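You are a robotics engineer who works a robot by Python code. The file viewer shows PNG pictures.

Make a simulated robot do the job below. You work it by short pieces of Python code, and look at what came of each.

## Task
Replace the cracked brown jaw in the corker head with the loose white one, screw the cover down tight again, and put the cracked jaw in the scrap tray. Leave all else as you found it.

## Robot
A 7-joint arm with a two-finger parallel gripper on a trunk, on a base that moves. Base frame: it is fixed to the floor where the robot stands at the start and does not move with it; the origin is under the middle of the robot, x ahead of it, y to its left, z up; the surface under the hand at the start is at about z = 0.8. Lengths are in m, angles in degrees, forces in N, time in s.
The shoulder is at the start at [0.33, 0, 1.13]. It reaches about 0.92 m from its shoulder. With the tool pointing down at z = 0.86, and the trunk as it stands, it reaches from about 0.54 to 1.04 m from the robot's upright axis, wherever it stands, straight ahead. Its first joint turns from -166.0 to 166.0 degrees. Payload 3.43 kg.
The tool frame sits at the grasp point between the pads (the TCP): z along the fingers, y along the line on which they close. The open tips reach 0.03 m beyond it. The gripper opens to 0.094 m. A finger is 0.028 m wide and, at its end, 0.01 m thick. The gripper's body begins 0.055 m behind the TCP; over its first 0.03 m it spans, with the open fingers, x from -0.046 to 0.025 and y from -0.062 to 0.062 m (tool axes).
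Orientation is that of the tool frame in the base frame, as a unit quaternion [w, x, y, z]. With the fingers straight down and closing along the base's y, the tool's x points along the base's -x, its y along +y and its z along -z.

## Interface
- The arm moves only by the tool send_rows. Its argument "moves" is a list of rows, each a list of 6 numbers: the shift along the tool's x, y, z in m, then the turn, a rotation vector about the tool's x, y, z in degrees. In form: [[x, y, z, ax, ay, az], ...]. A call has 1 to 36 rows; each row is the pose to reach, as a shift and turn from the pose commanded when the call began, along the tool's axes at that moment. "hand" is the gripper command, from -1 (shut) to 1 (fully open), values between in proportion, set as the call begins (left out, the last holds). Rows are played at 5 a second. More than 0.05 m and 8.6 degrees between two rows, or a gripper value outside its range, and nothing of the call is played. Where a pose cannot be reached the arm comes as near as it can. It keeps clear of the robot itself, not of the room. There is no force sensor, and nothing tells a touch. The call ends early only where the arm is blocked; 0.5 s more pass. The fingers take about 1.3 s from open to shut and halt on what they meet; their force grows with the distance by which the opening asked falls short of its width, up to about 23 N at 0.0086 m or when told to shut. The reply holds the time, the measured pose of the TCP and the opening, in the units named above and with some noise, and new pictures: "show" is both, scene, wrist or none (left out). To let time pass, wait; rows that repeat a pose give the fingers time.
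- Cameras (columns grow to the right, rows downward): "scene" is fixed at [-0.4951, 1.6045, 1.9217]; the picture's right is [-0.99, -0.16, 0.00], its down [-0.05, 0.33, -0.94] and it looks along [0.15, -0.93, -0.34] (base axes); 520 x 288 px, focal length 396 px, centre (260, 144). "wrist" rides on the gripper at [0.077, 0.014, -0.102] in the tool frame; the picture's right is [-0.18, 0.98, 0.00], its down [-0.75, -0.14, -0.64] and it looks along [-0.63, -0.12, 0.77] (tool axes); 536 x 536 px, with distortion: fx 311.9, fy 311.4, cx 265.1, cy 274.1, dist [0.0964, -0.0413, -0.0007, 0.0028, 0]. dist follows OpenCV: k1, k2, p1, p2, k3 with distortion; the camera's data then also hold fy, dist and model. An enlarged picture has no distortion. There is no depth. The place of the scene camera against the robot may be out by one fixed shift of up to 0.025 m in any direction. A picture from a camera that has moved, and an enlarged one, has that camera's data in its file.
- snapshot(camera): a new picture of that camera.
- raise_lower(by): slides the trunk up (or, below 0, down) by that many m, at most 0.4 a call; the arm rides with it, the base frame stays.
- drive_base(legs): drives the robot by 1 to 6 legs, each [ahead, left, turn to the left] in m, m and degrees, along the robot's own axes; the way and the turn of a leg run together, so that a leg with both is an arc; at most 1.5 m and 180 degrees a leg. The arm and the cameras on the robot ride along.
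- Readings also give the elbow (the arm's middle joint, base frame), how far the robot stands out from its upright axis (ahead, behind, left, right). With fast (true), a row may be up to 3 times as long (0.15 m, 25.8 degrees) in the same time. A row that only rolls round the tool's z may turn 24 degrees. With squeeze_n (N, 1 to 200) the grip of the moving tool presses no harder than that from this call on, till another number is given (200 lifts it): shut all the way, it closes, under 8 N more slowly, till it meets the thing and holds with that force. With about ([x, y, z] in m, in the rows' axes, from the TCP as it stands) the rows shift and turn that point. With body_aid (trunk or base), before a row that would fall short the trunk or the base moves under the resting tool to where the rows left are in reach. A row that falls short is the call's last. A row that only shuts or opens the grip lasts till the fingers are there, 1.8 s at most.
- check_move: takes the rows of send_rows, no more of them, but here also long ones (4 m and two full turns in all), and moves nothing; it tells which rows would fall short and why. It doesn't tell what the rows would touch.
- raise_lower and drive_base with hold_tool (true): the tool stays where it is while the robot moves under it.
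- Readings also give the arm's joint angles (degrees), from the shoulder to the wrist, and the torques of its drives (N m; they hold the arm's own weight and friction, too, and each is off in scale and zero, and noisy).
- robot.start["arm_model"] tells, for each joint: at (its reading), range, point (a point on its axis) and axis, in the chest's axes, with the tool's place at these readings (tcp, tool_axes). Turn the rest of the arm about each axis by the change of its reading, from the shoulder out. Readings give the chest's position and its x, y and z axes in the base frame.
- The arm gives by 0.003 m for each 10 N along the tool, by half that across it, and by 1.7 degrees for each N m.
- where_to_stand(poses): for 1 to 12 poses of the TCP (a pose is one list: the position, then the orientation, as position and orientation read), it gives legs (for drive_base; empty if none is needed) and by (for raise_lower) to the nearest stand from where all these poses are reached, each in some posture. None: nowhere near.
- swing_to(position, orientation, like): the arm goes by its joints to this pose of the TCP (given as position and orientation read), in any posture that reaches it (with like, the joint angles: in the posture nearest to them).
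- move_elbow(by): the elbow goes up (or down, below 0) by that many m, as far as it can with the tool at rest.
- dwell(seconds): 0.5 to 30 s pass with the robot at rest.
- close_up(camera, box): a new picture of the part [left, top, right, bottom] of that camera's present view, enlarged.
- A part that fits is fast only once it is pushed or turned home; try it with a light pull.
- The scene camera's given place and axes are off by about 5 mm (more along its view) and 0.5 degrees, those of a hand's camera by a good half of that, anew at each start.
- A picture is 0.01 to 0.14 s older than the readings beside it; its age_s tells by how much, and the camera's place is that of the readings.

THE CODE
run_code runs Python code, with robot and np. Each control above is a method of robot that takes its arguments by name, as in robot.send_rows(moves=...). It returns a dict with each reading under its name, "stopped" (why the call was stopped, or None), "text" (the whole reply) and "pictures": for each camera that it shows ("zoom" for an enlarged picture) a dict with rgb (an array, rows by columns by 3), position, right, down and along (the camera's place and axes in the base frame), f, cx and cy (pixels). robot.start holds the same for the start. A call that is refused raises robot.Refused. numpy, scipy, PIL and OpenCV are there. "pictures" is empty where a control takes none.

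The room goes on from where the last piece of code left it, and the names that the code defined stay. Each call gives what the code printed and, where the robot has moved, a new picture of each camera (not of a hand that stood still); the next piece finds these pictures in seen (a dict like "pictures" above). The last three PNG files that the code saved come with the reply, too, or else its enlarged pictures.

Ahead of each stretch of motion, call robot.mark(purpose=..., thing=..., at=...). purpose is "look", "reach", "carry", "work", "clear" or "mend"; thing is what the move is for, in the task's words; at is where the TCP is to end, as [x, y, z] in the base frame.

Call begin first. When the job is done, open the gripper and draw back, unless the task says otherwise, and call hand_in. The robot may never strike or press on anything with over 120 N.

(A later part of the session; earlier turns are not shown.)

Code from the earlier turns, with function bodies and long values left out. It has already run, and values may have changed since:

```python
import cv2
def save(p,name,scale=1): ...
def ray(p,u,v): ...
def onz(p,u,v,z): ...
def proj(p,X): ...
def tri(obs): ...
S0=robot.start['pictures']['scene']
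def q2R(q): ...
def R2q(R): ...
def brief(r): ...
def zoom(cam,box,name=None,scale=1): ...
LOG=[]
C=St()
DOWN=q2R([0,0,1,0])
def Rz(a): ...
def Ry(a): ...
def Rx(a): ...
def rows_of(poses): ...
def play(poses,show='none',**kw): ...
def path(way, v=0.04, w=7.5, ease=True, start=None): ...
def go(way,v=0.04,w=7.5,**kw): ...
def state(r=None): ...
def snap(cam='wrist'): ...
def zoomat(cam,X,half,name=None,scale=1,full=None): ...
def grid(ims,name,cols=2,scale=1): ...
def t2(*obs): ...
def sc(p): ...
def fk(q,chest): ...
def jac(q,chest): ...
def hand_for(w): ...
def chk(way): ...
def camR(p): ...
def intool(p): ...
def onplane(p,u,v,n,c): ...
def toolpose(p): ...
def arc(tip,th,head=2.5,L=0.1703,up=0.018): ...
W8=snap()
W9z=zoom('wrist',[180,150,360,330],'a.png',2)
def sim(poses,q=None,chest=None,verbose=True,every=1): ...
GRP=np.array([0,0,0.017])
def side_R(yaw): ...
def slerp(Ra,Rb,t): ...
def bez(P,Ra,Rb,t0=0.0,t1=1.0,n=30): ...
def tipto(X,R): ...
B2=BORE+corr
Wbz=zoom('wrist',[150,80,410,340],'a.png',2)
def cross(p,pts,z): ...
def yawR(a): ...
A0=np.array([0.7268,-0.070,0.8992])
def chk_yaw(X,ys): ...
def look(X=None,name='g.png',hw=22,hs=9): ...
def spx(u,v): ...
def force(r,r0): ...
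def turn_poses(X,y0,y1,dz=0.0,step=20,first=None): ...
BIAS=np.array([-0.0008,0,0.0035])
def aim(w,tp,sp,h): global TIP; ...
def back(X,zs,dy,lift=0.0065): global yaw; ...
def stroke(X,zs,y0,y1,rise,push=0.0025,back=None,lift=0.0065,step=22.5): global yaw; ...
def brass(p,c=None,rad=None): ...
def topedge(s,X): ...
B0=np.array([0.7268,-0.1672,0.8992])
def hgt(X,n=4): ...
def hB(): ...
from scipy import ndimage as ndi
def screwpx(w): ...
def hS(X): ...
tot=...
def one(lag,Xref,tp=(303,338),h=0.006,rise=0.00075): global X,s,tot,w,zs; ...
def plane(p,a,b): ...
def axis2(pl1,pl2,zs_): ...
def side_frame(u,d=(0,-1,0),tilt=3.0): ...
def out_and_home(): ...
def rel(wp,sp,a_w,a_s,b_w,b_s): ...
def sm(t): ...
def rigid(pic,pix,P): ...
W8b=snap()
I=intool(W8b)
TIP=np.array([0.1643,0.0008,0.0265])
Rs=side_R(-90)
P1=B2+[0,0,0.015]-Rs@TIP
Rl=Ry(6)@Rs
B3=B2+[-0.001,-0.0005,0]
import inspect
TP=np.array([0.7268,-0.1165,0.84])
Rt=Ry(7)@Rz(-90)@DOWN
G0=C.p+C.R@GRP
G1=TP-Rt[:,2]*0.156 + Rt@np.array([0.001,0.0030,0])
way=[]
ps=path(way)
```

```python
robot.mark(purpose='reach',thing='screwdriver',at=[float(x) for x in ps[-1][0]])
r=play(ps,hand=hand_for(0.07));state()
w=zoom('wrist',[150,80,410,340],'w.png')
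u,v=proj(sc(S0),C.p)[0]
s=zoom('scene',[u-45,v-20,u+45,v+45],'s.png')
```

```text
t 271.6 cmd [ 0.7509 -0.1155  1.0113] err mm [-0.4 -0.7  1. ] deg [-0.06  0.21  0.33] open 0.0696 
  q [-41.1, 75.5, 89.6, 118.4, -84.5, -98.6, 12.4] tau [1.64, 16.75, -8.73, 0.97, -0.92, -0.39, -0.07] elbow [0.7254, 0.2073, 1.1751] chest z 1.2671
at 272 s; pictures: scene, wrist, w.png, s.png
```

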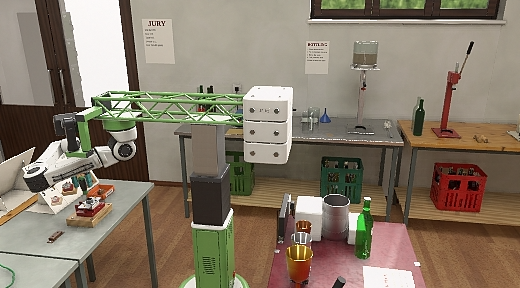

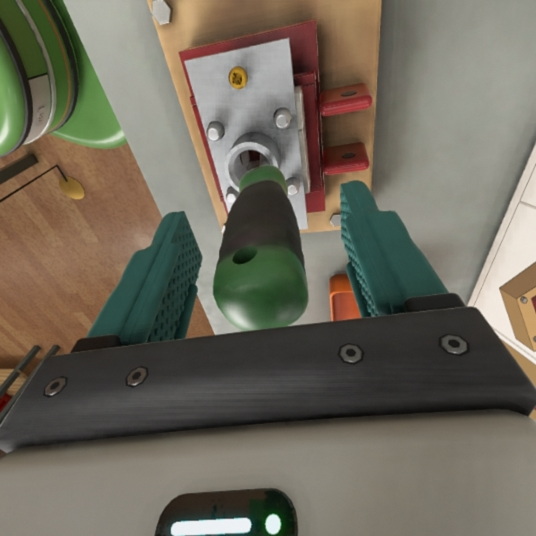

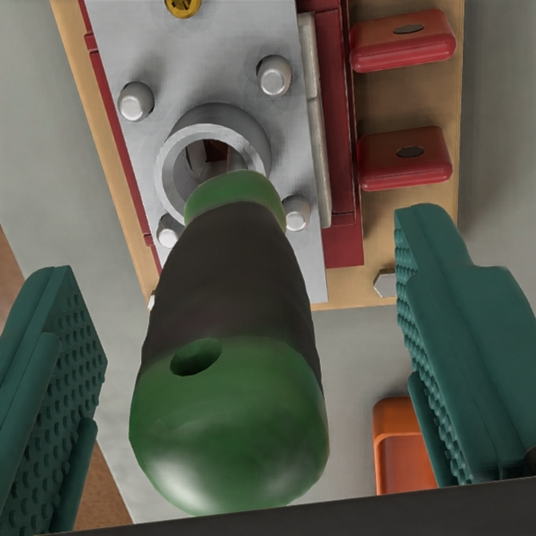

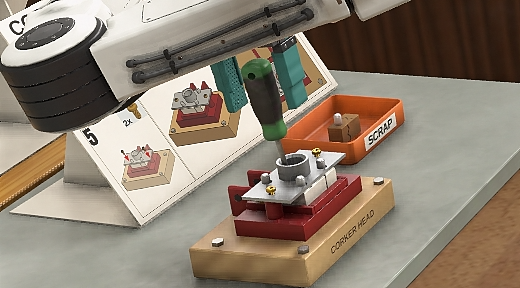

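```python
I=intool(w)
for z in [-0.02,-0.01,0,0.01,0.02,0.03,0.05,0.07,0.085,0.17]:
    print(z,np.round(proj(I,[0,0,z])[0],1))
# silhouette planes: left and right handle edges
def ray(I,u,v):
    d=np.array(I['along'])+np.array(I['right'])*(u-I['cx'])/I['f']+np.array(I['down'])*(v-I['cy'])/I['f'];return d/np.linalg.norm(d)
o=np.array(I['position'])
for L,R_ in [((130,435),(329,425)),((143,350),(319,335)),((184,220),(286,208))]:
    a,b=ray(I,*L),ray(I,*R_);m=a+b;m/=np.linalg.norm(m);half=np.arccos(a@b)/2
    t=(0-o[0])/m[0];P=o+m*t
    print('at x=0:',P,'radius',t*np.sin(half))
```

```text
-0.02 [240.3 439.6]
-0.01 [240.2 402.1]
0 [240.2 369. ]
0.01 [240.1 339.7]
0.02 [240.  313.5]
0.03 [240.  289.9]
0.05 [239.9 249.3]
0.07 [239.8 215.6]
0.085 [239.8 193.7]
0.17 [239.6 106.7]
at x=0: [ 0.     -0.0019 -0.0172] radius 0.01735504360257841
at x=0: [ 0.     -0.0019  0.0095] radius 0.018156310333025543
at x=0: [ 0.     -0.0014  0.0716] radius 0.014330435090186368
at 272 s; pictures: none, as the robot has not moved
```

```python
import os
print(W9z['position'],W9z['f'],w['position'],w['f'])
save(np.hstack([W9z['rgb'],w['rgb']]),'a.png')
```

```text
[0.9491 0.0869 0.9463] 937.1 [ 0.7773 -0.039   1.1114] 655.4
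at 272 s; pictures: a.png
```

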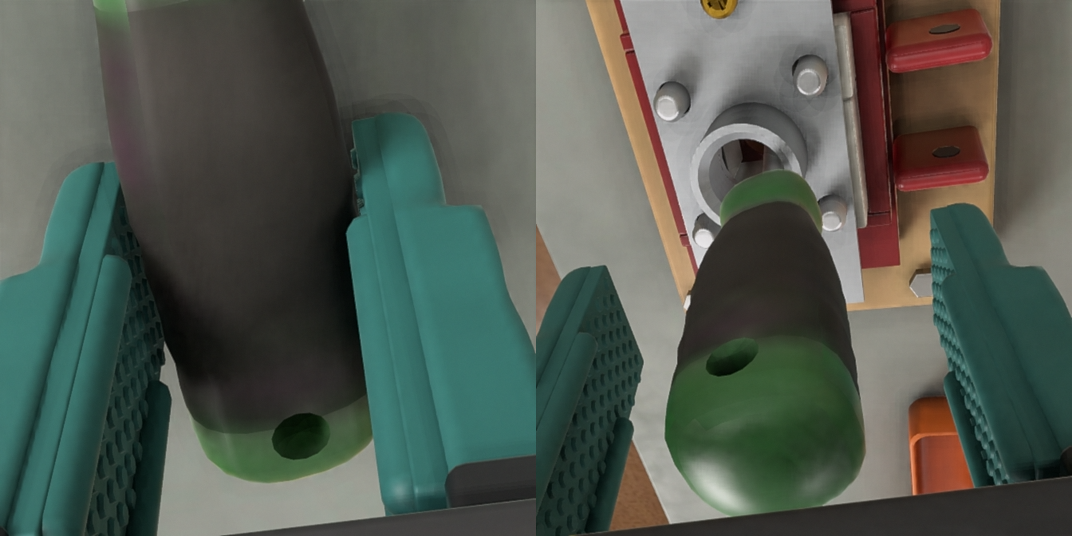

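```python
for k,v_ in list(globals().items()):
    if isinstance(v_,dict) and 'rgb' in v_ and np.linalg.norm(np.array(v_['position'])-np.array(w['position']))<0.04: print(k,v_['position'],v_['f'])
print(sorted(os.listdir('pics'))[:10], len(os.listdir('pics')))
```

```text
Wb [ 0.7735 -0.0405  1.1135] 311.9
Wbz [ 0.7735 -0.0405  1.1135] 655.4
Wc [ 0.779  -0.0404  1.113 ] 311.9
w [ 0.7773 -0.039   1.1114] 655.4
Wb2 [ 0.7509 -0.0369  1.1126] 311.9
Wbz2 [ 0.7509 -0.0369  1.1126] 655.4
['000_scene.json', '000_scene.png', '000_wrist.json', '000_wrist.png', '001_scene.json', '001_scene.png', '001_wrist.json', '001_wrist.png', '002_zoom.json', '002_zoom.png'] 866
at 272 s; pictures: none, as the robot has not moved
```

```python
save(np.hstack([Wbz['rgb'],w['rgb']]),'a.png')
def edges(p,rows):
    im=p['rgb'].astype(float)
    for y in rows:
        g=im[y,:,1]-0.5*im[y,:,0]-0.5*im[y,:,2]
        print(y,[ (x) for x in range(100,380) if abs(im[y,x+1].sum()-im[y,x-1].sum())>60])
edges(Wbz,[350,400,430,450]);edges(w,[350,400,430,450])
```

```text
350 [102, 103, 104, 170, 171, 172, 233, 234, 341, 342, 343]
400 [165, 166, 167, 352, 353, 354]
430 [163, 164, 165, 355, 356, 357, 378]
450 [103, 104, 164, 165, 166, 352, 353, 354, 378, 379]
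350 [102, 103, 104, 140, 141, 142, 315, 316, 317]
400 [130, 131, 132, 323, 324, 325, 378, 379]
430 [128, 129, 130, 326, 327, 328, 329, 374]
450 [100, 101, 132, 133, 134, 328, 329, 330, 373, 374, 376, 377, 378, 379]
at 272 s; pictures: a.png
```

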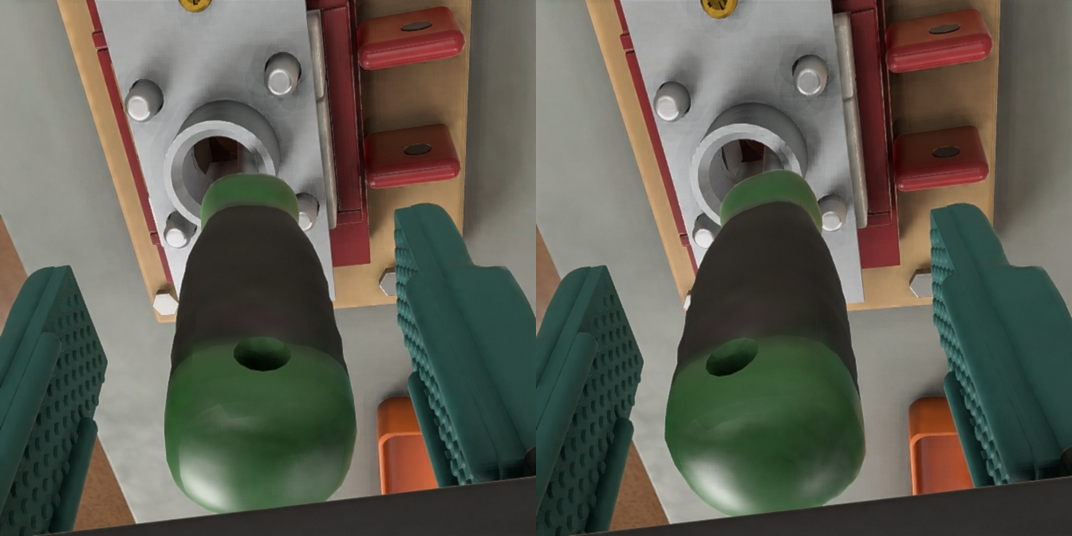

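```python
import json
fs=sorted(os.listdir('pics'))[-24:];print(fs)
from PIL import Image
def loadp(n):
    d=json.load(open('pics/'+n+'.json'));d['rgb']=np.array(Image.open('pics/'+n+'.png').convert('RGB'));return d
for f in fs:
    if f.endswith('json'):
        d=json.load(open('pics/'+f));print(f,d.get('position'),d.get('f'))
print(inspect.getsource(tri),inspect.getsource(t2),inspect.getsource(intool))
```

```text
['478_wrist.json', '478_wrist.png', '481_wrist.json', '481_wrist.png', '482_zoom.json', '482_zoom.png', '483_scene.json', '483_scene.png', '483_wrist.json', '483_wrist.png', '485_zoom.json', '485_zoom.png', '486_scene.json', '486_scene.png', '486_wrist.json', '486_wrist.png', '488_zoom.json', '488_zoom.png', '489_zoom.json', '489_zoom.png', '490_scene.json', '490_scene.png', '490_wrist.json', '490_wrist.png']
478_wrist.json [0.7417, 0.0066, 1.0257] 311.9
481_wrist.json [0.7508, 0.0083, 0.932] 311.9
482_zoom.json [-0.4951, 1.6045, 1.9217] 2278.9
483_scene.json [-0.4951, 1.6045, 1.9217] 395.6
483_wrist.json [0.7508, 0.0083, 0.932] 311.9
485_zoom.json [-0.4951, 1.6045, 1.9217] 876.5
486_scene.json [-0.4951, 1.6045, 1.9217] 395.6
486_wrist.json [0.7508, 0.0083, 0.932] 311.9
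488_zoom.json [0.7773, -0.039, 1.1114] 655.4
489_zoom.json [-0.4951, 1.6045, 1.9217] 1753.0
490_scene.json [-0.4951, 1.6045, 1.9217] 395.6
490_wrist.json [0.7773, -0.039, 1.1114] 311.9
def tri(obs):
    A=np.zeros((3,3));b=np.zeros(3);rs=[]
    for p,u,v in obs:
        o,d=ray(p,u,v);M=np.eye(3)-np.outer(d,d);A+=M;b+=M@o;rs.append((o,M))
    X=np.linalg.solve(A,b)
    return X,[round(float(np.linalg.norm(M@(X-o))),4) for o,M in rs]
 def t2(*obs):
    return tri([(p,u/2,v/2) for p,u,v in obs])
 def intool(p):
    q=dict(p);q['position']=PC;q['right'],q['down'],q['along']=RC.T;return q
at 272 s; pictures: none, as the robot has not moved
```

```python
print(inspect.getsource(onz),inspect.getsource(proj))
def ray(p,u,v):
    if p.get('dist') is not None and np.any(np.array(p['dist'])!=0):
        K=np.array([[p['f'],0,p['cx']],[0,p.get('fy',p['f']),p['cy']],[0,0,1.]])
        x,y=cv2.undistortPoints(np.array([[[u,v]]],float),K,np.array(p['dist'],float))[0,0]
    else:
        x,y=(u-p['cx'])/p['f'],(v-p['cy'])/p.get('fy',p['f'])
    d=np.array(p['along'])+x*np.array(p['right'])+y*np.array(p['down'])
    return np.array(p['position'],float),d/np.linalg.norm(d)
Pa=loadp('486_wrist');print({k:v for k,v in Pa.items() if k!='rgb'})
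X_=np.array([0.745,-0.1,1.0]);print(proj(Pa,X_), ray(Pa,*proj(Pa,X_)[0])[1], (X_-Pa['position'])/np.linalg.norm(X_-Pa['position']))
save(cv2.resize(Pa['rgb'][50:330,180:340],None,fx=3,fy=3,interpolation=cv2.INTER_CUBIC),'a.png')
Hh,e=tri([(Pa,280.5,305),(w,196,356)]);print(Hh,e, C.R.T@(Hh-np.array(C.last['position'])))
```

```text
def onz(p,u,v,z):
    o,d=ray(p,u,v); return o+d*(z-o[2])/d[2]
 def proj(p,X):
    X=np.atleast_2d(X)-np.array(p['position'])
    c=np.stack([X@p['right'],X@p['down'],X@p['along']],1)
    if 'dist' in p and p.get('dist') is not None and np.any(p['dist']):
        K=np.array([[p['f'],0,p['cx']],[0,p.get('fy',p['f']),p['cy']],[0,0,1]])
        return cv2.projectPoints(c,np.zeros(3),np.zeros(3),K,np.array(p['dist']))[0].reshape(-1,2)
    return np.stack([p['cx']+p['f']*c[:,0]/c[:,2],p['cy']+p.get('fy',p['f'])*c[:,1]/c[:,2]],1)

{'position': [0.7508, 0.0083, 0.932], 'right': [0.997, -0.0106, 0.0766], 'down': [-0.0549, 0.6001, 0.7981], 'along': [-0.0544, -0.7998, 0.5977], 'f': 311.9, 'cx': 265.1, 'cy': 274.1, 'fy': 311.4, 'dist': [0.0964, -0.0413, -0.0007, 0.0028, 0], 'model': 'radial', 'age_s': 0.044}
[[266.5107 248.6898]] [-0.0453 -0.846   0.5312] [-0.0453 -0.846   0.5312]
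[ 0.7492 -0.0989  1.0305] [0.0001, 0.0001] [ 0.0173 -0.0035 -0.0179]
at 272 s; pictures: a.png
```

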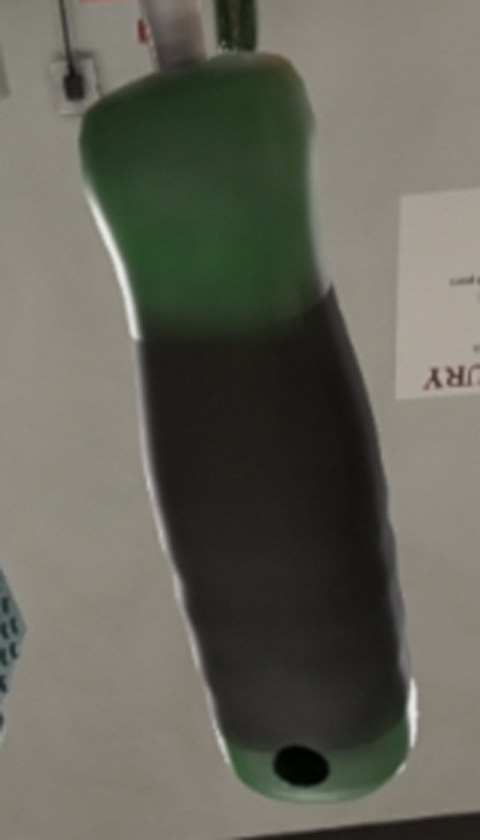

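```python
p1=C.p+C.R@np.array([0.0013,-0.0018,0])
robot.mark(purpose='reach',thing='screwdriver',at=[float(x) for x in p1])
r=play([(p1,C.R)]*6,hand=-1);state()
w=zoom('wrist',[150,80,410,340],'w.png')
```

```text
t 272.9 cmd [ 0.7491 -0.1142  1.0116] err mm [-0.5  0.2  1.4] deg [0.02 0.29 0.32] open 0.0331 
  q [-41.4, 75.5, 89.6, 118.8, -84.5, -98.8, 12.2] tau [0.53, 15.78, -8.6, 1.5, -0.79, -0.49, -0.07] elbow [0.7233, 0.2109, 1.1758] chest z 1.2671
at 273 s; pictures: scene, wrist, w.png
```

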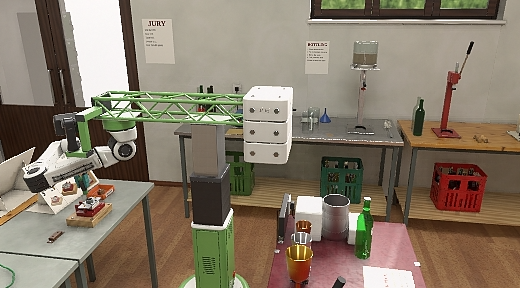

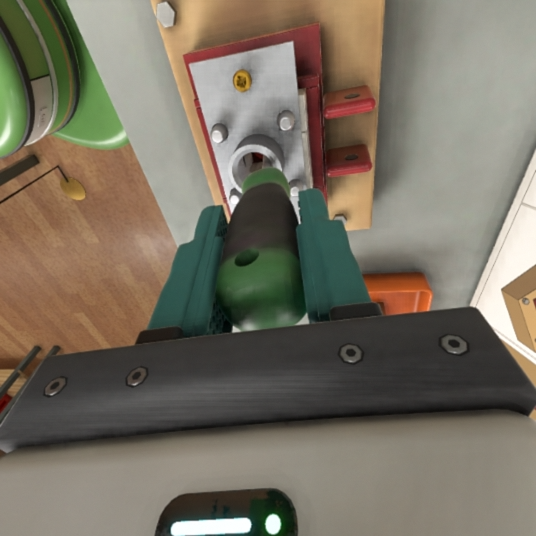

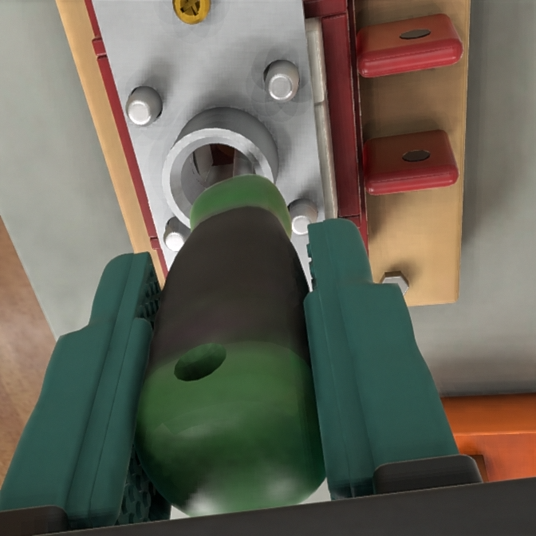

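```python
TIP=np.array([0,0,0.1715])
robot.mark(purpose='carry',thing='screwdriver',at=[0.7285,-0.117,1.102])
r=go([tipto([0.7285,-0.117,0.85],yawR(-90))]);state()
r=robot.raise_lower(by=0.08);C.p=C.p+[0,0,0.08];C.last=r;state()
w,s=look()
Wf=snap('wrist')
u,v=proj(Wf,A0+[0,0,0.004])[0];print(u,v)
zA=zoom('wrist',[u-22,v-22,u+22,v+22],'a.png')
```

```text
t 273.6 cmd [ 0.7285 -0.117   1.0215] err mm [-1.2 -0.6  0.2] deg [-0.16  0.    0.32] open 0.0331 
  q [-41.5, 76.7, 88.9, 127.4, -79.9, -98.7, 4.8] tau [-0.12, 16.14, -7.44, 1.09, -0.85, -0.33, -0.02] elbow [0.7279, 0.2112, 1.1842] chest z 1.267
t 275.1 cmd [ 0.7285 -0.117   1.1015] err mm [-0.2  1.1 -0.4] deg [-0.16  0.    0.32] open 0.0331 
  q [-41.5, 77.4, 88.9, 127.2, -80.6, -98.3, 4.8] tau [1.03, 16.54, -8.34, 0.89, -0.99, -0.3, -0.07] elbow [0.7254, 0.214, 1.2641] chest z 1.3441
252.69735016881756 57.51730150016843
at 275 s; pictures: scene, wrist, g.png, a.png
```

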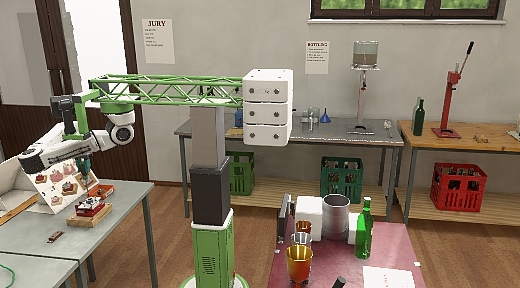

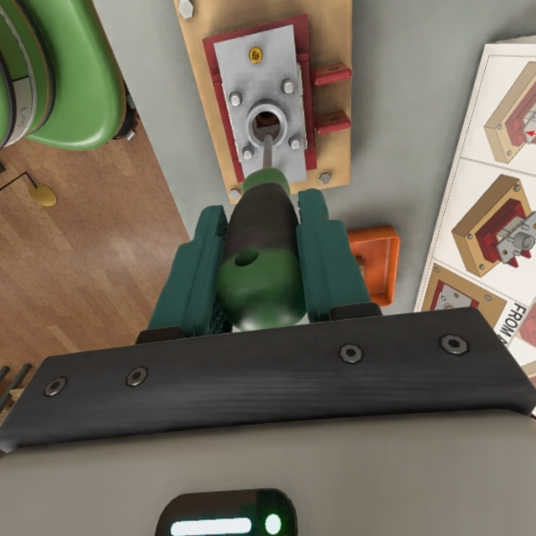

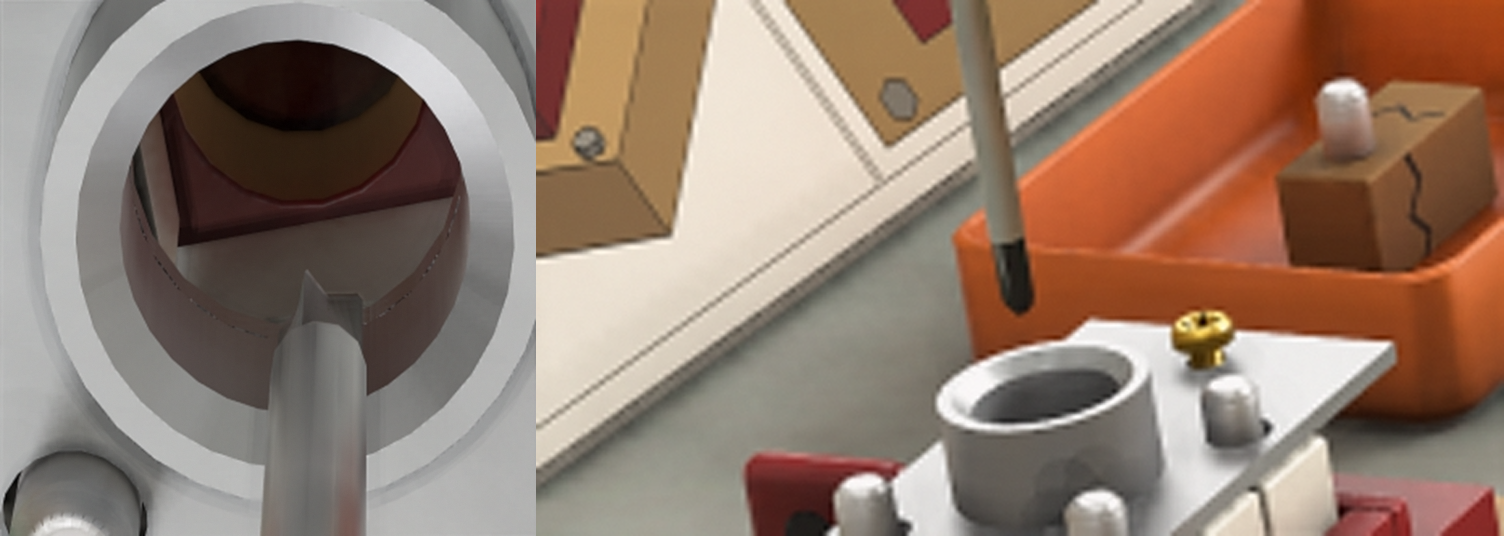

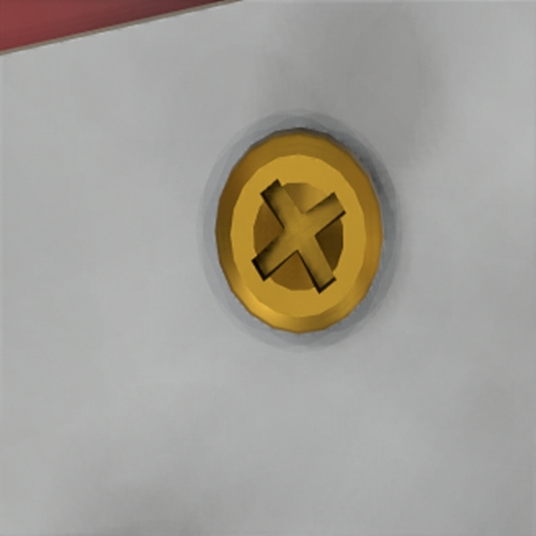

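```python
P=np.array([onz(zA,u,v,0.9035) for u,v in [(270,187),(338,202),(327,286),(258,270)]])
c=P.mean(0);print(c,[np.degrees(np.arctan2(*(p-c)[[1,0]]))%90 for p in P],[np.linalg.norm(p-c) for p in P])
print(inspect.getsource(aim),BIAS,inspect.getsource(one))
cands=[]
for f in sorted(os.listdir('pics')):
    if f.endswith('zoom.json'):
        d=json.load(open('pics/'+f))
        if abs(d['f']-w['f'])<1 and d['position'][2]>1.1 : cands.append((f,d['position']))
print(cands)
Wnow=w
```

```text
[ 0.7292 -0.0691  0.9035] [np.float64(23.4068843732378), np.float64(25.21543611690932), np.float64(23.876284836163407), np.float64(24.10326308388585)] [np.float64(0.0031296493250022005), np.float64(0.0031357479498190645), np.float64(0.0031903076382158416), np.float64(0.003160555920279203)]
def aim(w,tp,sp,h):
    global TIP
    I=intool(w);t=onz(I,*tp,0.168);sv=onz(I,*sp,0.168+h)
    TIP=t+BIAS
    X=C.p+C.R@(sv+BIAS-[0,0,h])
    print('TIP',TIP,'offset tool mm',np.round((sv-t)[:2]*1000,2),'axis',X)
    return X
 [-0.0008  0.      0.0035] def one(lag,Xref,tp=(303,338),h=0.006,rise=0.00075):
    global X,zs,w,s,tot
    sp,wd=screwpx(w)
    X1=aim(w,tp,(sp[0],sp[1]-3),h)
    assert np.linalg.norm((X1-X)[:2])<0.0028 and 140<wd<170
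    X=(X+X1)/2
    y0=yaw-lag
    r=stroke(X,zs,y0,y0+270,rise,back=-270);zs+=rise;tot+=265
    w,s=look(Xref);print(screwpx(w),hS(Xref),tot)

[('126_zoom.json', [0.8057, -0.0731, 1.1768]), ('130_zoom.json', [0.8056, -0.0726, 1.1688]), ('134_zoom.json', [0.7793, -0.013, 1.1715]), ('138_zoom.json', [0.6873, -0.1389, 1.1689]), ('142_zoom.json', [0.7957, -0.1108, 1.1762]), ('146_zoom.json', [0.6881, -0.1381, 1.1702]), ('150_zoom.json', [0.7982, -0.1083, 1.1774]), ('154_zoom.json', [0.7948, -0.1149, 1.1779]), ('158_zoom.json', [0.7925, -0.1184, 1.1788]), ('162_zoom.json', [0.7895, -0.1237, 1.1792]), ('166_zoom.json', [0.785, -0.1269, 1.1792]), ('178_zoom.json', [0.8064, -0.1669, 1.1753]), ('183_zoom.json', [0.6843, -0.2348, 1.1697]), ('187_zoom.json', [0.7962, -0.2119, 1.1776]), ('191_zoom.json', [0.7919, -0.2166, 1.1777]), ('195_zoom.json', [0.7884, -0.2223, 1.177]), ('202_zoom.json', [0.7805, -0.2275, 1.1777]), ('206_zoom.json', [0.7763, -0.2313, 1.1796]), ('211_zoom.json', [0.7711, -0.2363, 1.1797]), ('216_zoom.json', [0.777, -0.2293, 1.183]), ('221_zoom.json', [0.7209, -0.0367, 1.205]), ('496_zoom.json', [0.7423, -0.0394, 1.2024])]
at 275 s; pictures: none, as the robot has not moved
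```

```python
ims=[loadp(n)['rgb'] for n in ['126_zoom','130_zoom','146_zoom','150_zoom']]+[Wnow['rgb']]
def crop(im,k=2): 
    a=cv2.resize(im[190:410,200:400],None,fx=k,fy=k,interpolation=cv2.INTER_CUBIC).copy()
    for x in range(200,400,20): cv2.line(a,((x-200)*k,0),((x-200)*k,8),(255,0,0),1);cv2.putText(a,str(x),((x-200)*k,20),0,0.35,(255,0,0))
    for y in range(200,410,20): cv2.line(a,(0,(y-190)*k),(8,(y-190)*k),(255,0,0),1);cv2.putText(a,str(y),(10,(y-190)*k+4),0,0.35,(255,0,0))
    return a
save(np.vstack([np.hstack([crop(i) for i in ims[:3]]),np.hstack([crop(i) for i in [ims[3],loadp('221_zoom')['rgb'],ims[4]]])]),'a.png')
```

```text
at 275 s; pictures: a.png
```

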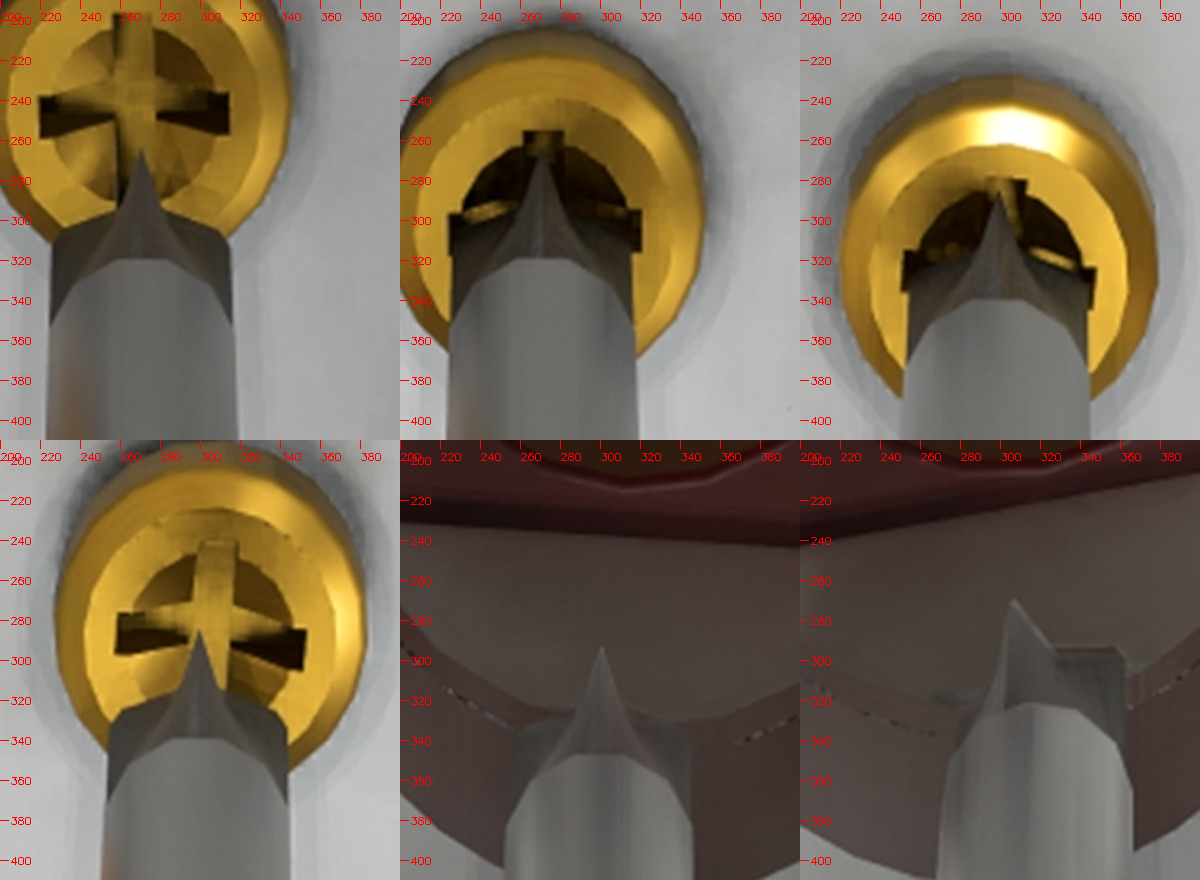

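```python
print(LOG[20][2]['position'],LOG[20][0],LOG[130][2]['position'],LOG[130][0])
so=loadp('222_zoom');print(so['position'],so['f'],s['f'],LOG[42][0],LOG[42][2]['position'],C.last['position'])
def tipfind(p,X):
    c=proj(sc(p),X)[0];im=p['rgb'].astype(float).sum(2)
    x0,y0=int(c[0]-25),int(c[1]-40);P=im[y0:y0+70,x0:x0+50]
    return c,cv2.resize(p['rgb'][y0:y0+70,x0:x0+50],None,fx=8,fy=8,interpolation=cv2.INTER_CUBIC),(c-[x0,y0])*8
Told=onz(intool(Wnow),300,342,0.168)+BIAS
TIP=onz(intool(Wnow),318,317,0.168)+BIAS;print(Told,TIP)
c1,i1,k1=tipfind(so,LOG[42][0]+LOG[42][1]@Told);c2,i2,k2=tipfind(s,C.p+C.R@TIP)
for i_,k_ in((i1,k1),(i2,k2)): cv2.drawMarker(i_,(int(k_[0]+4),int(k_[1]+4)),(255,0,0),cv2.MARKER_CROSS,30)
save(np.hstack([i1,i2]),'a.png')
```

```text
[0.7514, -0.1172, 1.0136] [ 0.7514 -0.1155  1.0113] [0.7486, -0.114, 1.013] [ 0.7491 -0.1142  1.0116]
[-0.4951, 1.6045, 1.9217] 6234.3 6234.3 [ 0.7261 -0.1154  1.1015] [0.725, -0.1156, 1.1027] [0.7283, -0.1159, 1.1011]
[-0.0025  0.0006  0.1715] [-0.0011  0.002   0.1715]
at 275 s; pictures: a.png
```

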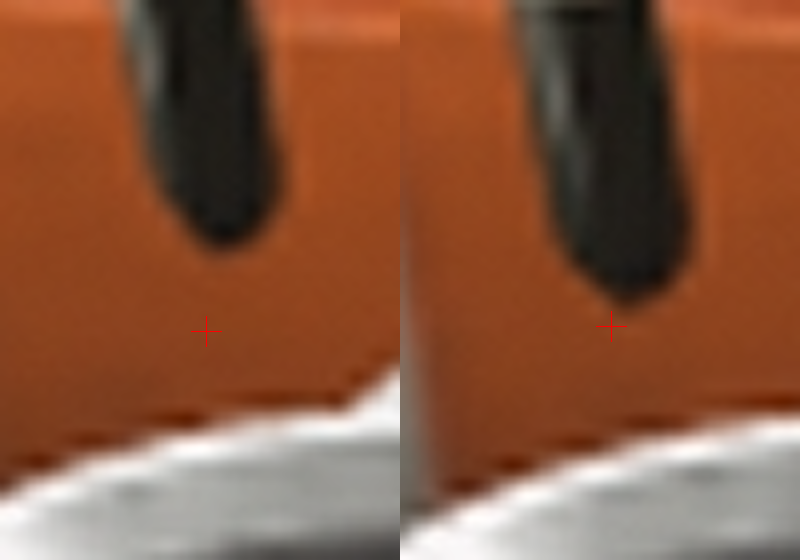

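```python
ZT=0.1695
def aim(w,tp,sp,h):
    global TIP
    I=intool(w);t=onz(I,*tp,ZT);sv=onz(I,*sp,ZT+h)
    TIP=t+BIAS
    X=C.p+C.R@(sv+BIAS-[0,0,h])
    print('TIP',TIP,'offset tool mm',np.round((sv-t)[:2]*1000,2),'axis',X)
    return X
TIP=onz(intool(Wnow),318,317,ZT)+BIAS;print(TIP)
XA=np.array([0.7277,-0.0678,0.8987]);XB=np.array([0.7272,-0.166,0.8987])
yaw=18.
t0=C.p+C.R@TIP
way=[]
n=14
for k in range(1,n+1):
    s_=k/n
    T_=(1-s_)**2*t0+2*s_*(1-s_)*np.array([XA[0],XA[1]+0.002,0.935])+s_**2*(XA+[0,0,0.0075])
    way.append(tipto(T_,yawR(-90+(yaw+90)*s_)))
print(robot.check_move(moves=rows_of(way))['text'][:300])
robot.mark(purpose='carry',thing='screwdriver',at=[float(x) for x in way[-1][0]])
r=play(way);state();r0=r
w,s=look(A0);print(hS(A0))
```

```text
[-0.0015  0.002   0.173 ]
every row is in reach
t 278.3 cmd [ 0.7268 -0.0701  1.0792] err mm [-0.6  0.6 -0.1] deg [-0.34 -0.05  0.42] open 0.0331 
  q [-51.6, 74.1, 91.9, 129.6, -76.5, -98.3, -95.6] tau [0.39, 14.41, -8.01, 1.13, -0.8, -0.36, -0.05] elbow [0.6814, 0.2558, 1.2409] chest z 1.3458
(159.4, 251.09, 171.59)
at 278 s; pictures: scene, wrist, g.png
```

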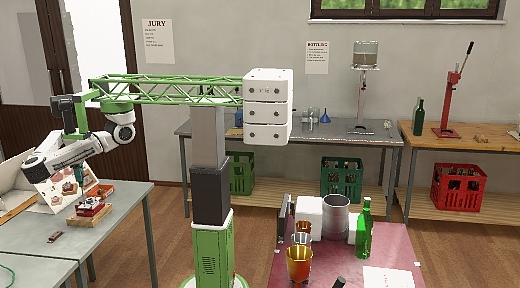

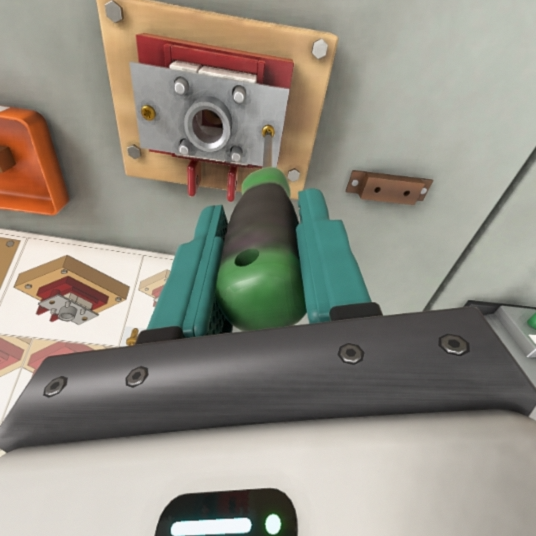

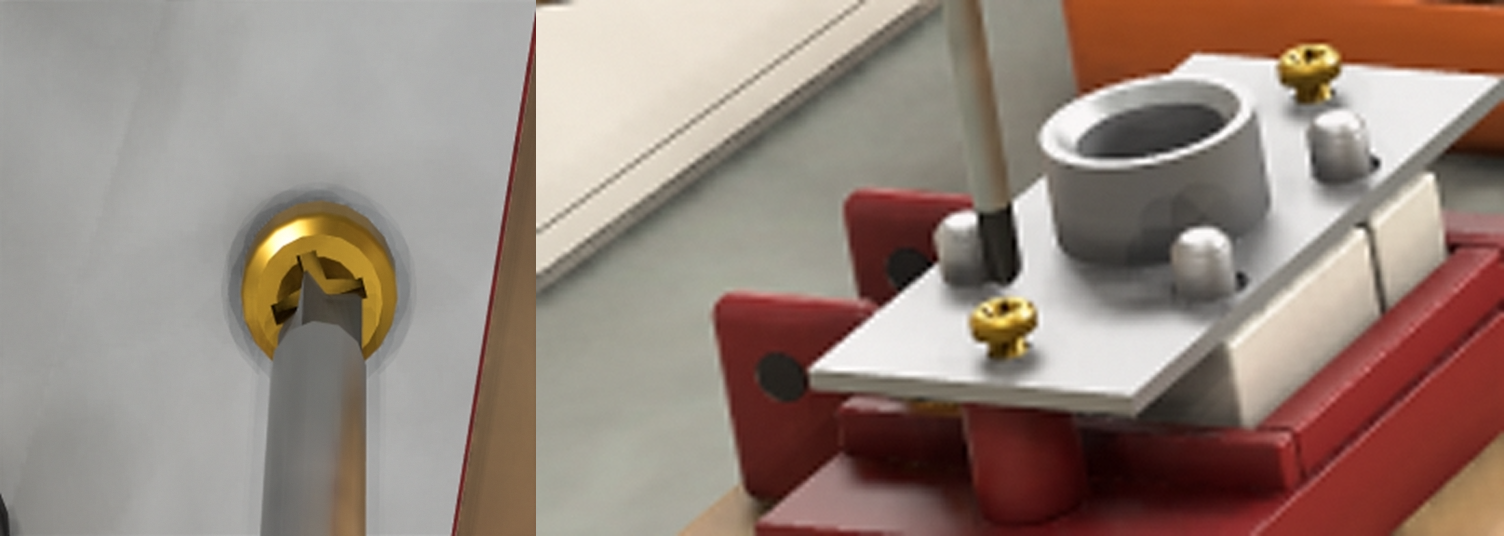

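```python
sp,wd=screwpx(w);print(sp,wd)
X1=aim(w,(318,317),(319,300),0.0072)
Wf=snap('wrist')
u,v=proj(Wf,B0+[0,0,0.004])[0];print(u,v)
zB=zoom('wrist',[u-16,v-16,u+16,v+16],'a.png')
```

```text
(np.float64(318.0), np.float64(310.0)) 154
TIP [-0.0015  0.002   0.173 ] offset tool mm [-0.98 -0.06] axis [ 0.7286 -0.0676  0.9062]
145.46658988451992 113.63659333121765
at 278 s; pictures: a.png
```

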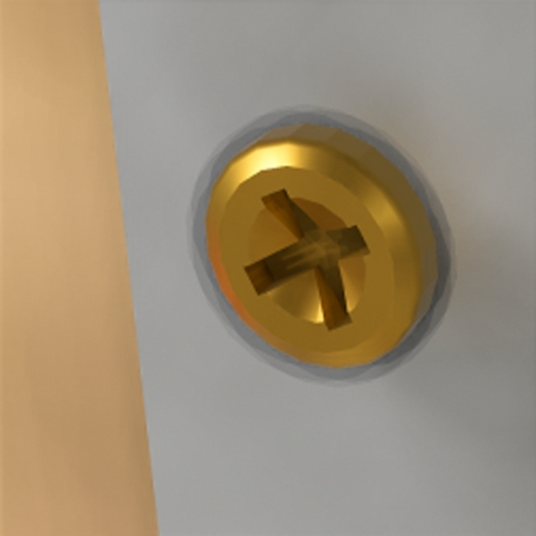

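```python
P=np.array([onz(zB,u,v,0.9035) for u,v in [(273,193),(363,238),(340,327),(252,281)]])
c=P.mean(0);azB=np.mean([np.degrees(np.arctan2(*(p-c)[[1,0]]))%90 for p in P]);print(c,azB,[np.degrees(np.arctan2(*(p-c)[[1,0]]))%90 for p in P])
X=np.array([0.7283,-0.0677,0]);zs=0.8985
robot.mark(purpose='work',thing='cover screw',at=[float(x) for x in tipto([X[0],X[1],zs],C.R)[0]])
r=stroke(X,zs,18,-245,-0.0007,push=0.002);zs-=0.0007
w,s=look(A0);print(hS(A0))
```

```text
[ 0.7264 -0.1655  0.9035] 25.506298099709216 [np.float64(25.465076588918947), np.float64(26.27389821823482), np.float64(24.544506215863652), np.float64(25.74171137581945)]
t 281.8 cmd [ 0.7307 -0.0683  1.0688] err mm [-0.2 -0.3  1.8] deg [-0.29  0.18 -0.35] open 0.0331 
  q [-50.0, 85.7, 100.7, 128.0, -80.3, -84.0, 166.3] tau [1.01, 16.28, -5.73, -0.36, -0.57, -0.72, 0.16] elbow [0.6973, 0.2564, 1.3115] chest z 1.3487
[-0.01 -1.22  2.98  0.2 ]
(166.86, 251.71, 175.34)
at 282 s; pictures: scene, wrist, g.png
```

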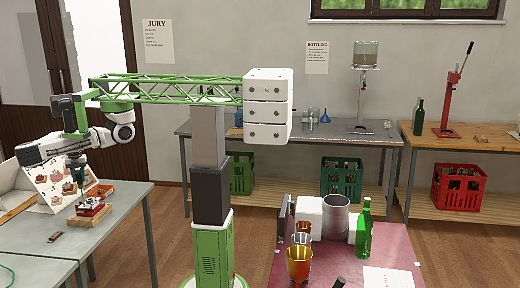

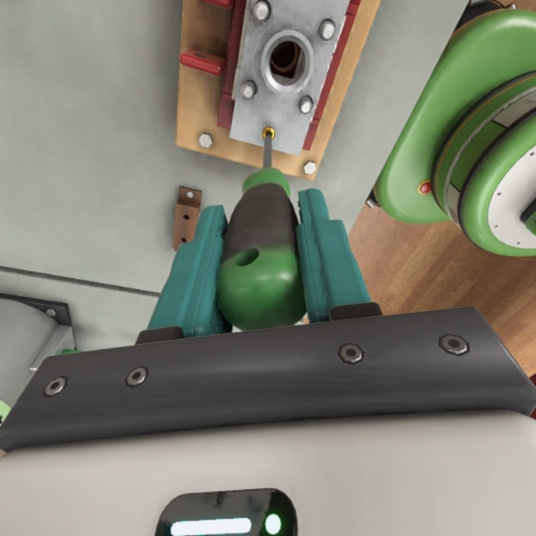

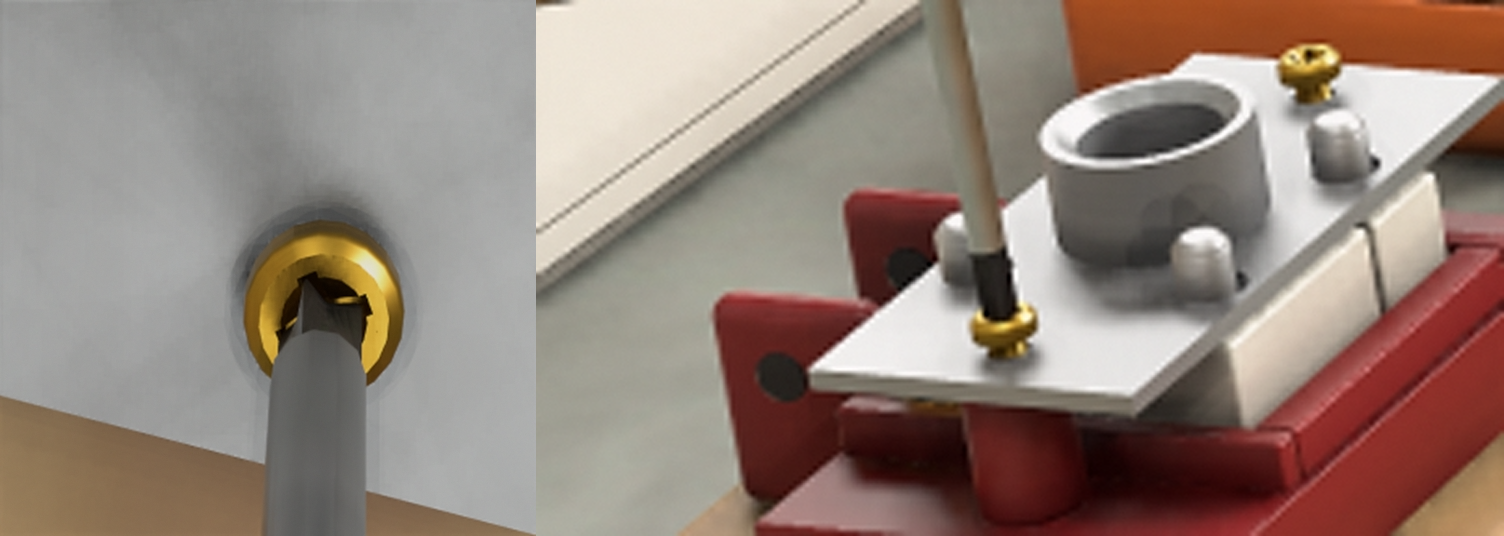

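```python
r=back(X,zs,275)
w,s=look(A0);print(hS(A0),screwpx(w),yaw)
```

```text
t 285.3 cmd [ 0.728  -0.0702  1.0773] err mm [-0.7  0.9  0.4] deg [-0.17  0.19 -0.09] open 0.0331 
  q [-51.3, 75.8, 93.4, 129.1, -77.0, -96.2, -107.3] tau [-0.04, 15.26, -8.42, 1.23, -0.84, -0.28, 0.0] elbow [0.6842, 0.2578, 1.2575] chest z 1.3494
[-0.35  0.03 -2.25  0.04]
(161.49, 250.88, 173.02) ((np.float64(310.5), np.float64(314.0)), np.int64(155)) 30
at 285 s; pictures: scene, wrist, g.png
```

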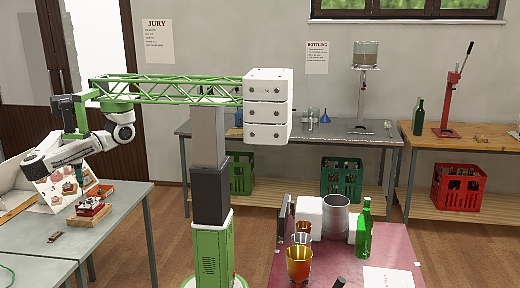

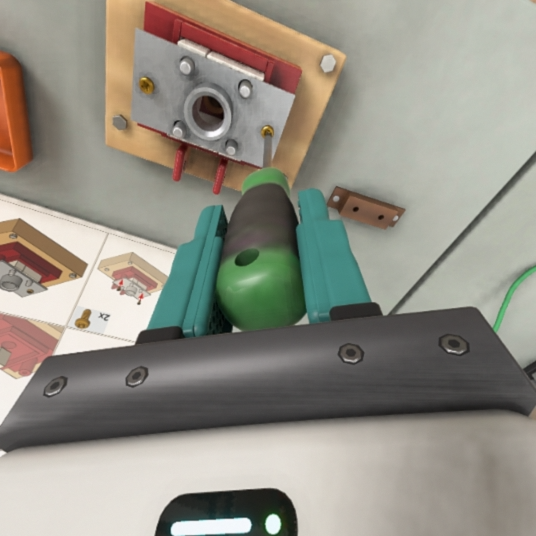

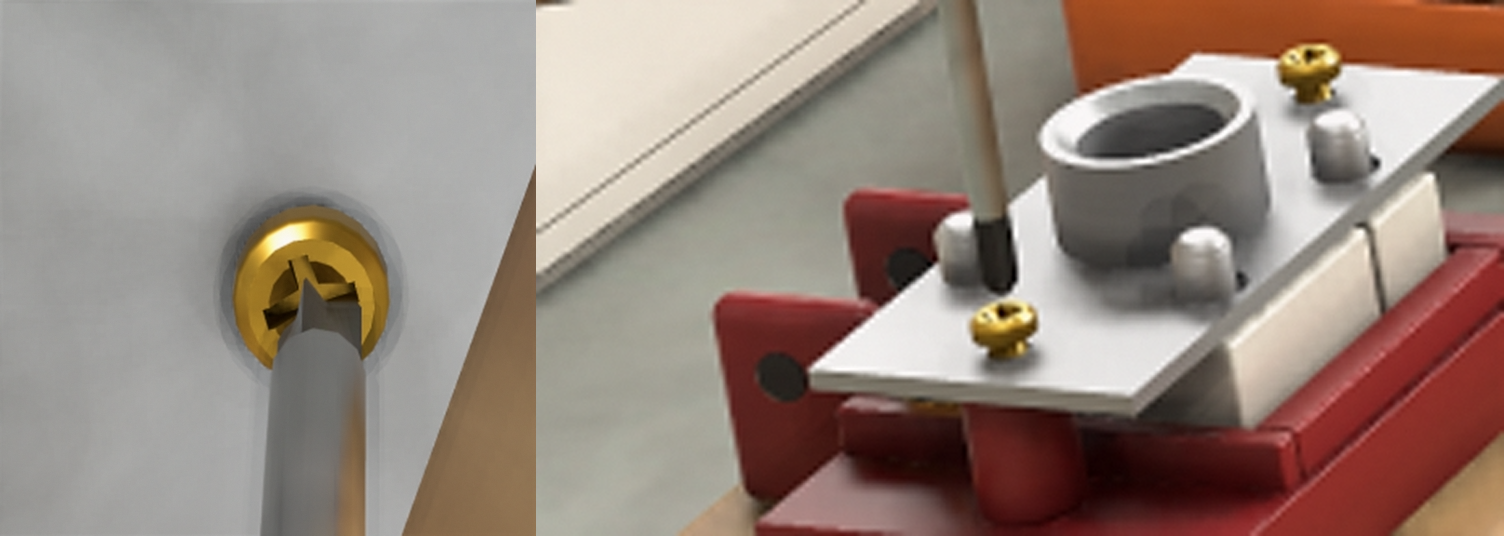

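```python
def screwpx2(w):
    im=w['rgb'].astype(float);R_,G_,B_=im[...,0],im[...,1],im[...,2]
    m=((R_-B_)>0.45*R_)&(G_>0.5*R_)&(R_>25)
    yy,xx=np.mgrid[:536,:536];m&=(xx-315)**2+(yy-305)**2<125**2
    m=ndi.binary_opening(m,iterations=1);lab,n=ndi.label(ndi.binary_closing(m,iterations=3))
    k=np.argmax(np.bincount(lab.ravel())[1:])+1;ys,xs=np.where(lab==k)
    return ((xs.min()+xs.max())/2,ys.min()+99.),xs.max()-xs.min()
print(screwpx2(w))
def cw(Xref,tp=(317,326),h=0.0063,push=0.002,bk=275,rise=-0.00075):
    global X,zs,w,s,tot
    sp,wd=screwpx2(w)
    X1=aim(w,tp,sp,h)
    assert np.linalg.norm((X1-X)[:2])<0.0025 and 140<wd<170
    X=(X+X1)/2
    y0=yaw
    r=stroke(X,zs,y0,-245,rise,push=push,back=bk);zs+=rise;tot+=y0+245-5
    w,s=look(Xref);print(screwpx2(w),hS(Xref),tot)
tot=258
cw(A0);cw(A0)
```

```text
((np.float64(310.5), np.float64(306.0)), np.int64(155))
TIP [-0.0021  0.0018  0.173 ] offset tool mm [-0.45 -0.49] axis [ 0.7295 -0.0678  0.9043]
t 292.2 cmd [ 0.728  -0.0703  1.0766] err mm [-1.   0.2 -0.1] deg [-0.2   0.3   0.02] open 0.0331 
  q [-51.8, 73.0, 92.1, 129.2, -75.7, -98.9, -106.7] tau [0.87, 16.01, -8.19, 1.46, -1.04, -0.39, -0.04] elbow [0.6772, 0.2554, 1.2357] chest z 1.3492
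[ 0.05 -0.18 -3.34  0.02]
((np.float64(306.0), np.float64(312.0)), np.int64(156)) (163.22, 251.13, 174.04) 528
TIP [-0.0021  0.0018  0.173 ] offset tool mm [-0.78 -0.86] axis [ 0.73   -0.0681  0.9036]
t 298.8 cmd [ 0.7285 -0.0705  1.0758] err mm [-2.4 -1.7  0.3] deg [ 0.14 -0.08  0.02] open 0.0331 
  q [-51.0, 75.2, 93.2, 129.1, -76.5, -97.0, -107.7] tau [0.27, 16.02, -8.09, 2.13, -0.86, -0.42, 0.03] elbow [0.6859, 0.2539, 1.2498] chest z 1.3473
[-0.27 -0.35 -2.89  0.09]
((np.float64(319.0), np.float64(297.0)), np.int64(156)) (164.97, 251.5, 175.78) 798
at 299 s; pictures: scene, wrist, g.png
```

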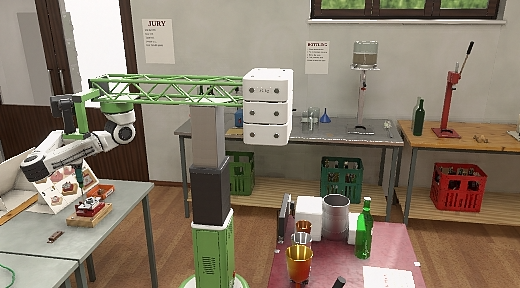

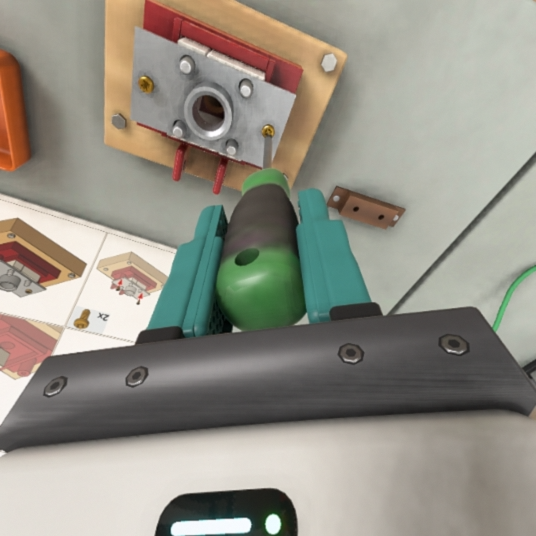

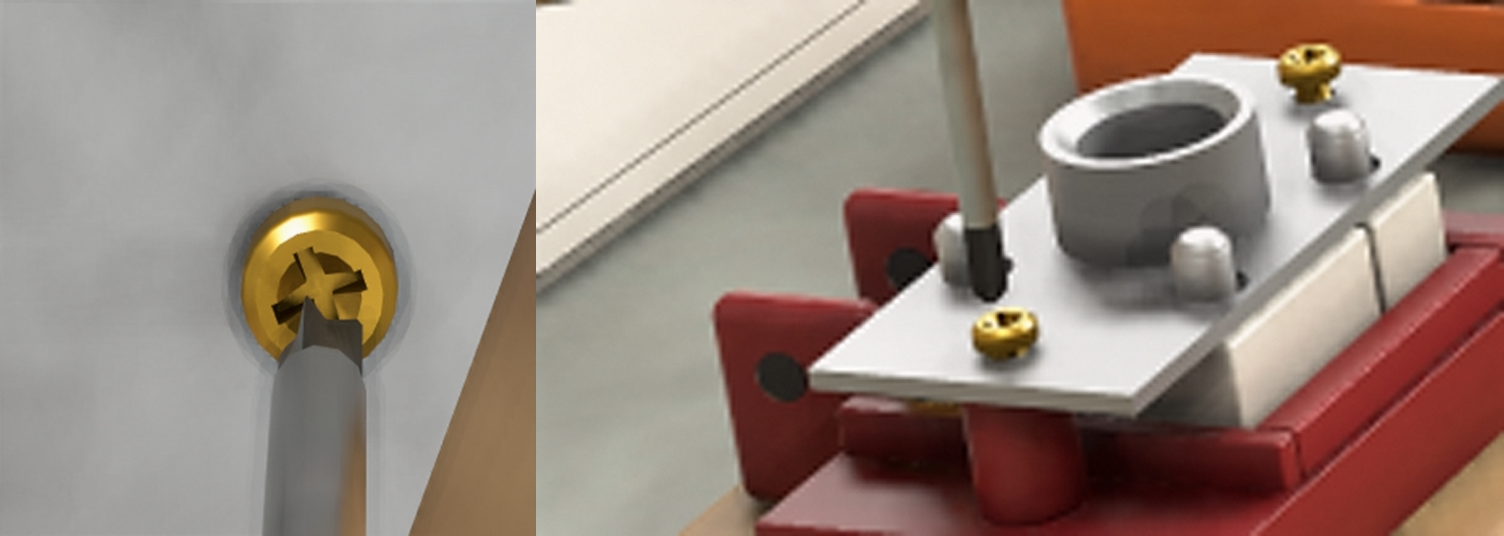

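```python
X1=aim(w,(318,342),screwpx2(w)[0],0.0063)
X=np.array([0.7286,-0.0676,X[2]]);print(X1)
```

```text
TIP [-0.0031  0.0017  0.173 ] offset tool mm [1.05 0.3 ] axis [ 0.7293 -0.0678  0.9028]
[ 0.7293 -0.0678  0.9028]
at 299 s; pictures: none, as the robot has not moved
```

```python
X=np.array([0.7288,-0.0677,X[2]])
r=stroke(X,zs,yaw,-245,-0.00075,push=0.002,back=275);zs-=0.00075;tot+=270
w,s=look(A0);print(screwpx2(w),hS(A0),tot,zs)
```

```text
t 305.4 cmd [ 0.7269 -0.0707  1.0751] err mm [-1.6 -1.  -0.1] deg [-0.19 -0.17  0.13] open 0.0331 
  q [-51.6, 73.4, 92.3, 129.6, -75.6, -98.6, -107.3] tau [0.69, 15.32, -7.89, 1.61, -1.0, -0.09, -0.04] elbow [0.6808, 0.2551, 1.2411] chest z 1.3469
[ 0.13  0.63 -1.55  0.02]
((np.float64(314.0), np.float64(316.0)), np.int64(156)) (167.44, 251.73, 177.12) 1068 0.8955499999999998
at 305 s; pictures: scene, wrist, g.png
```

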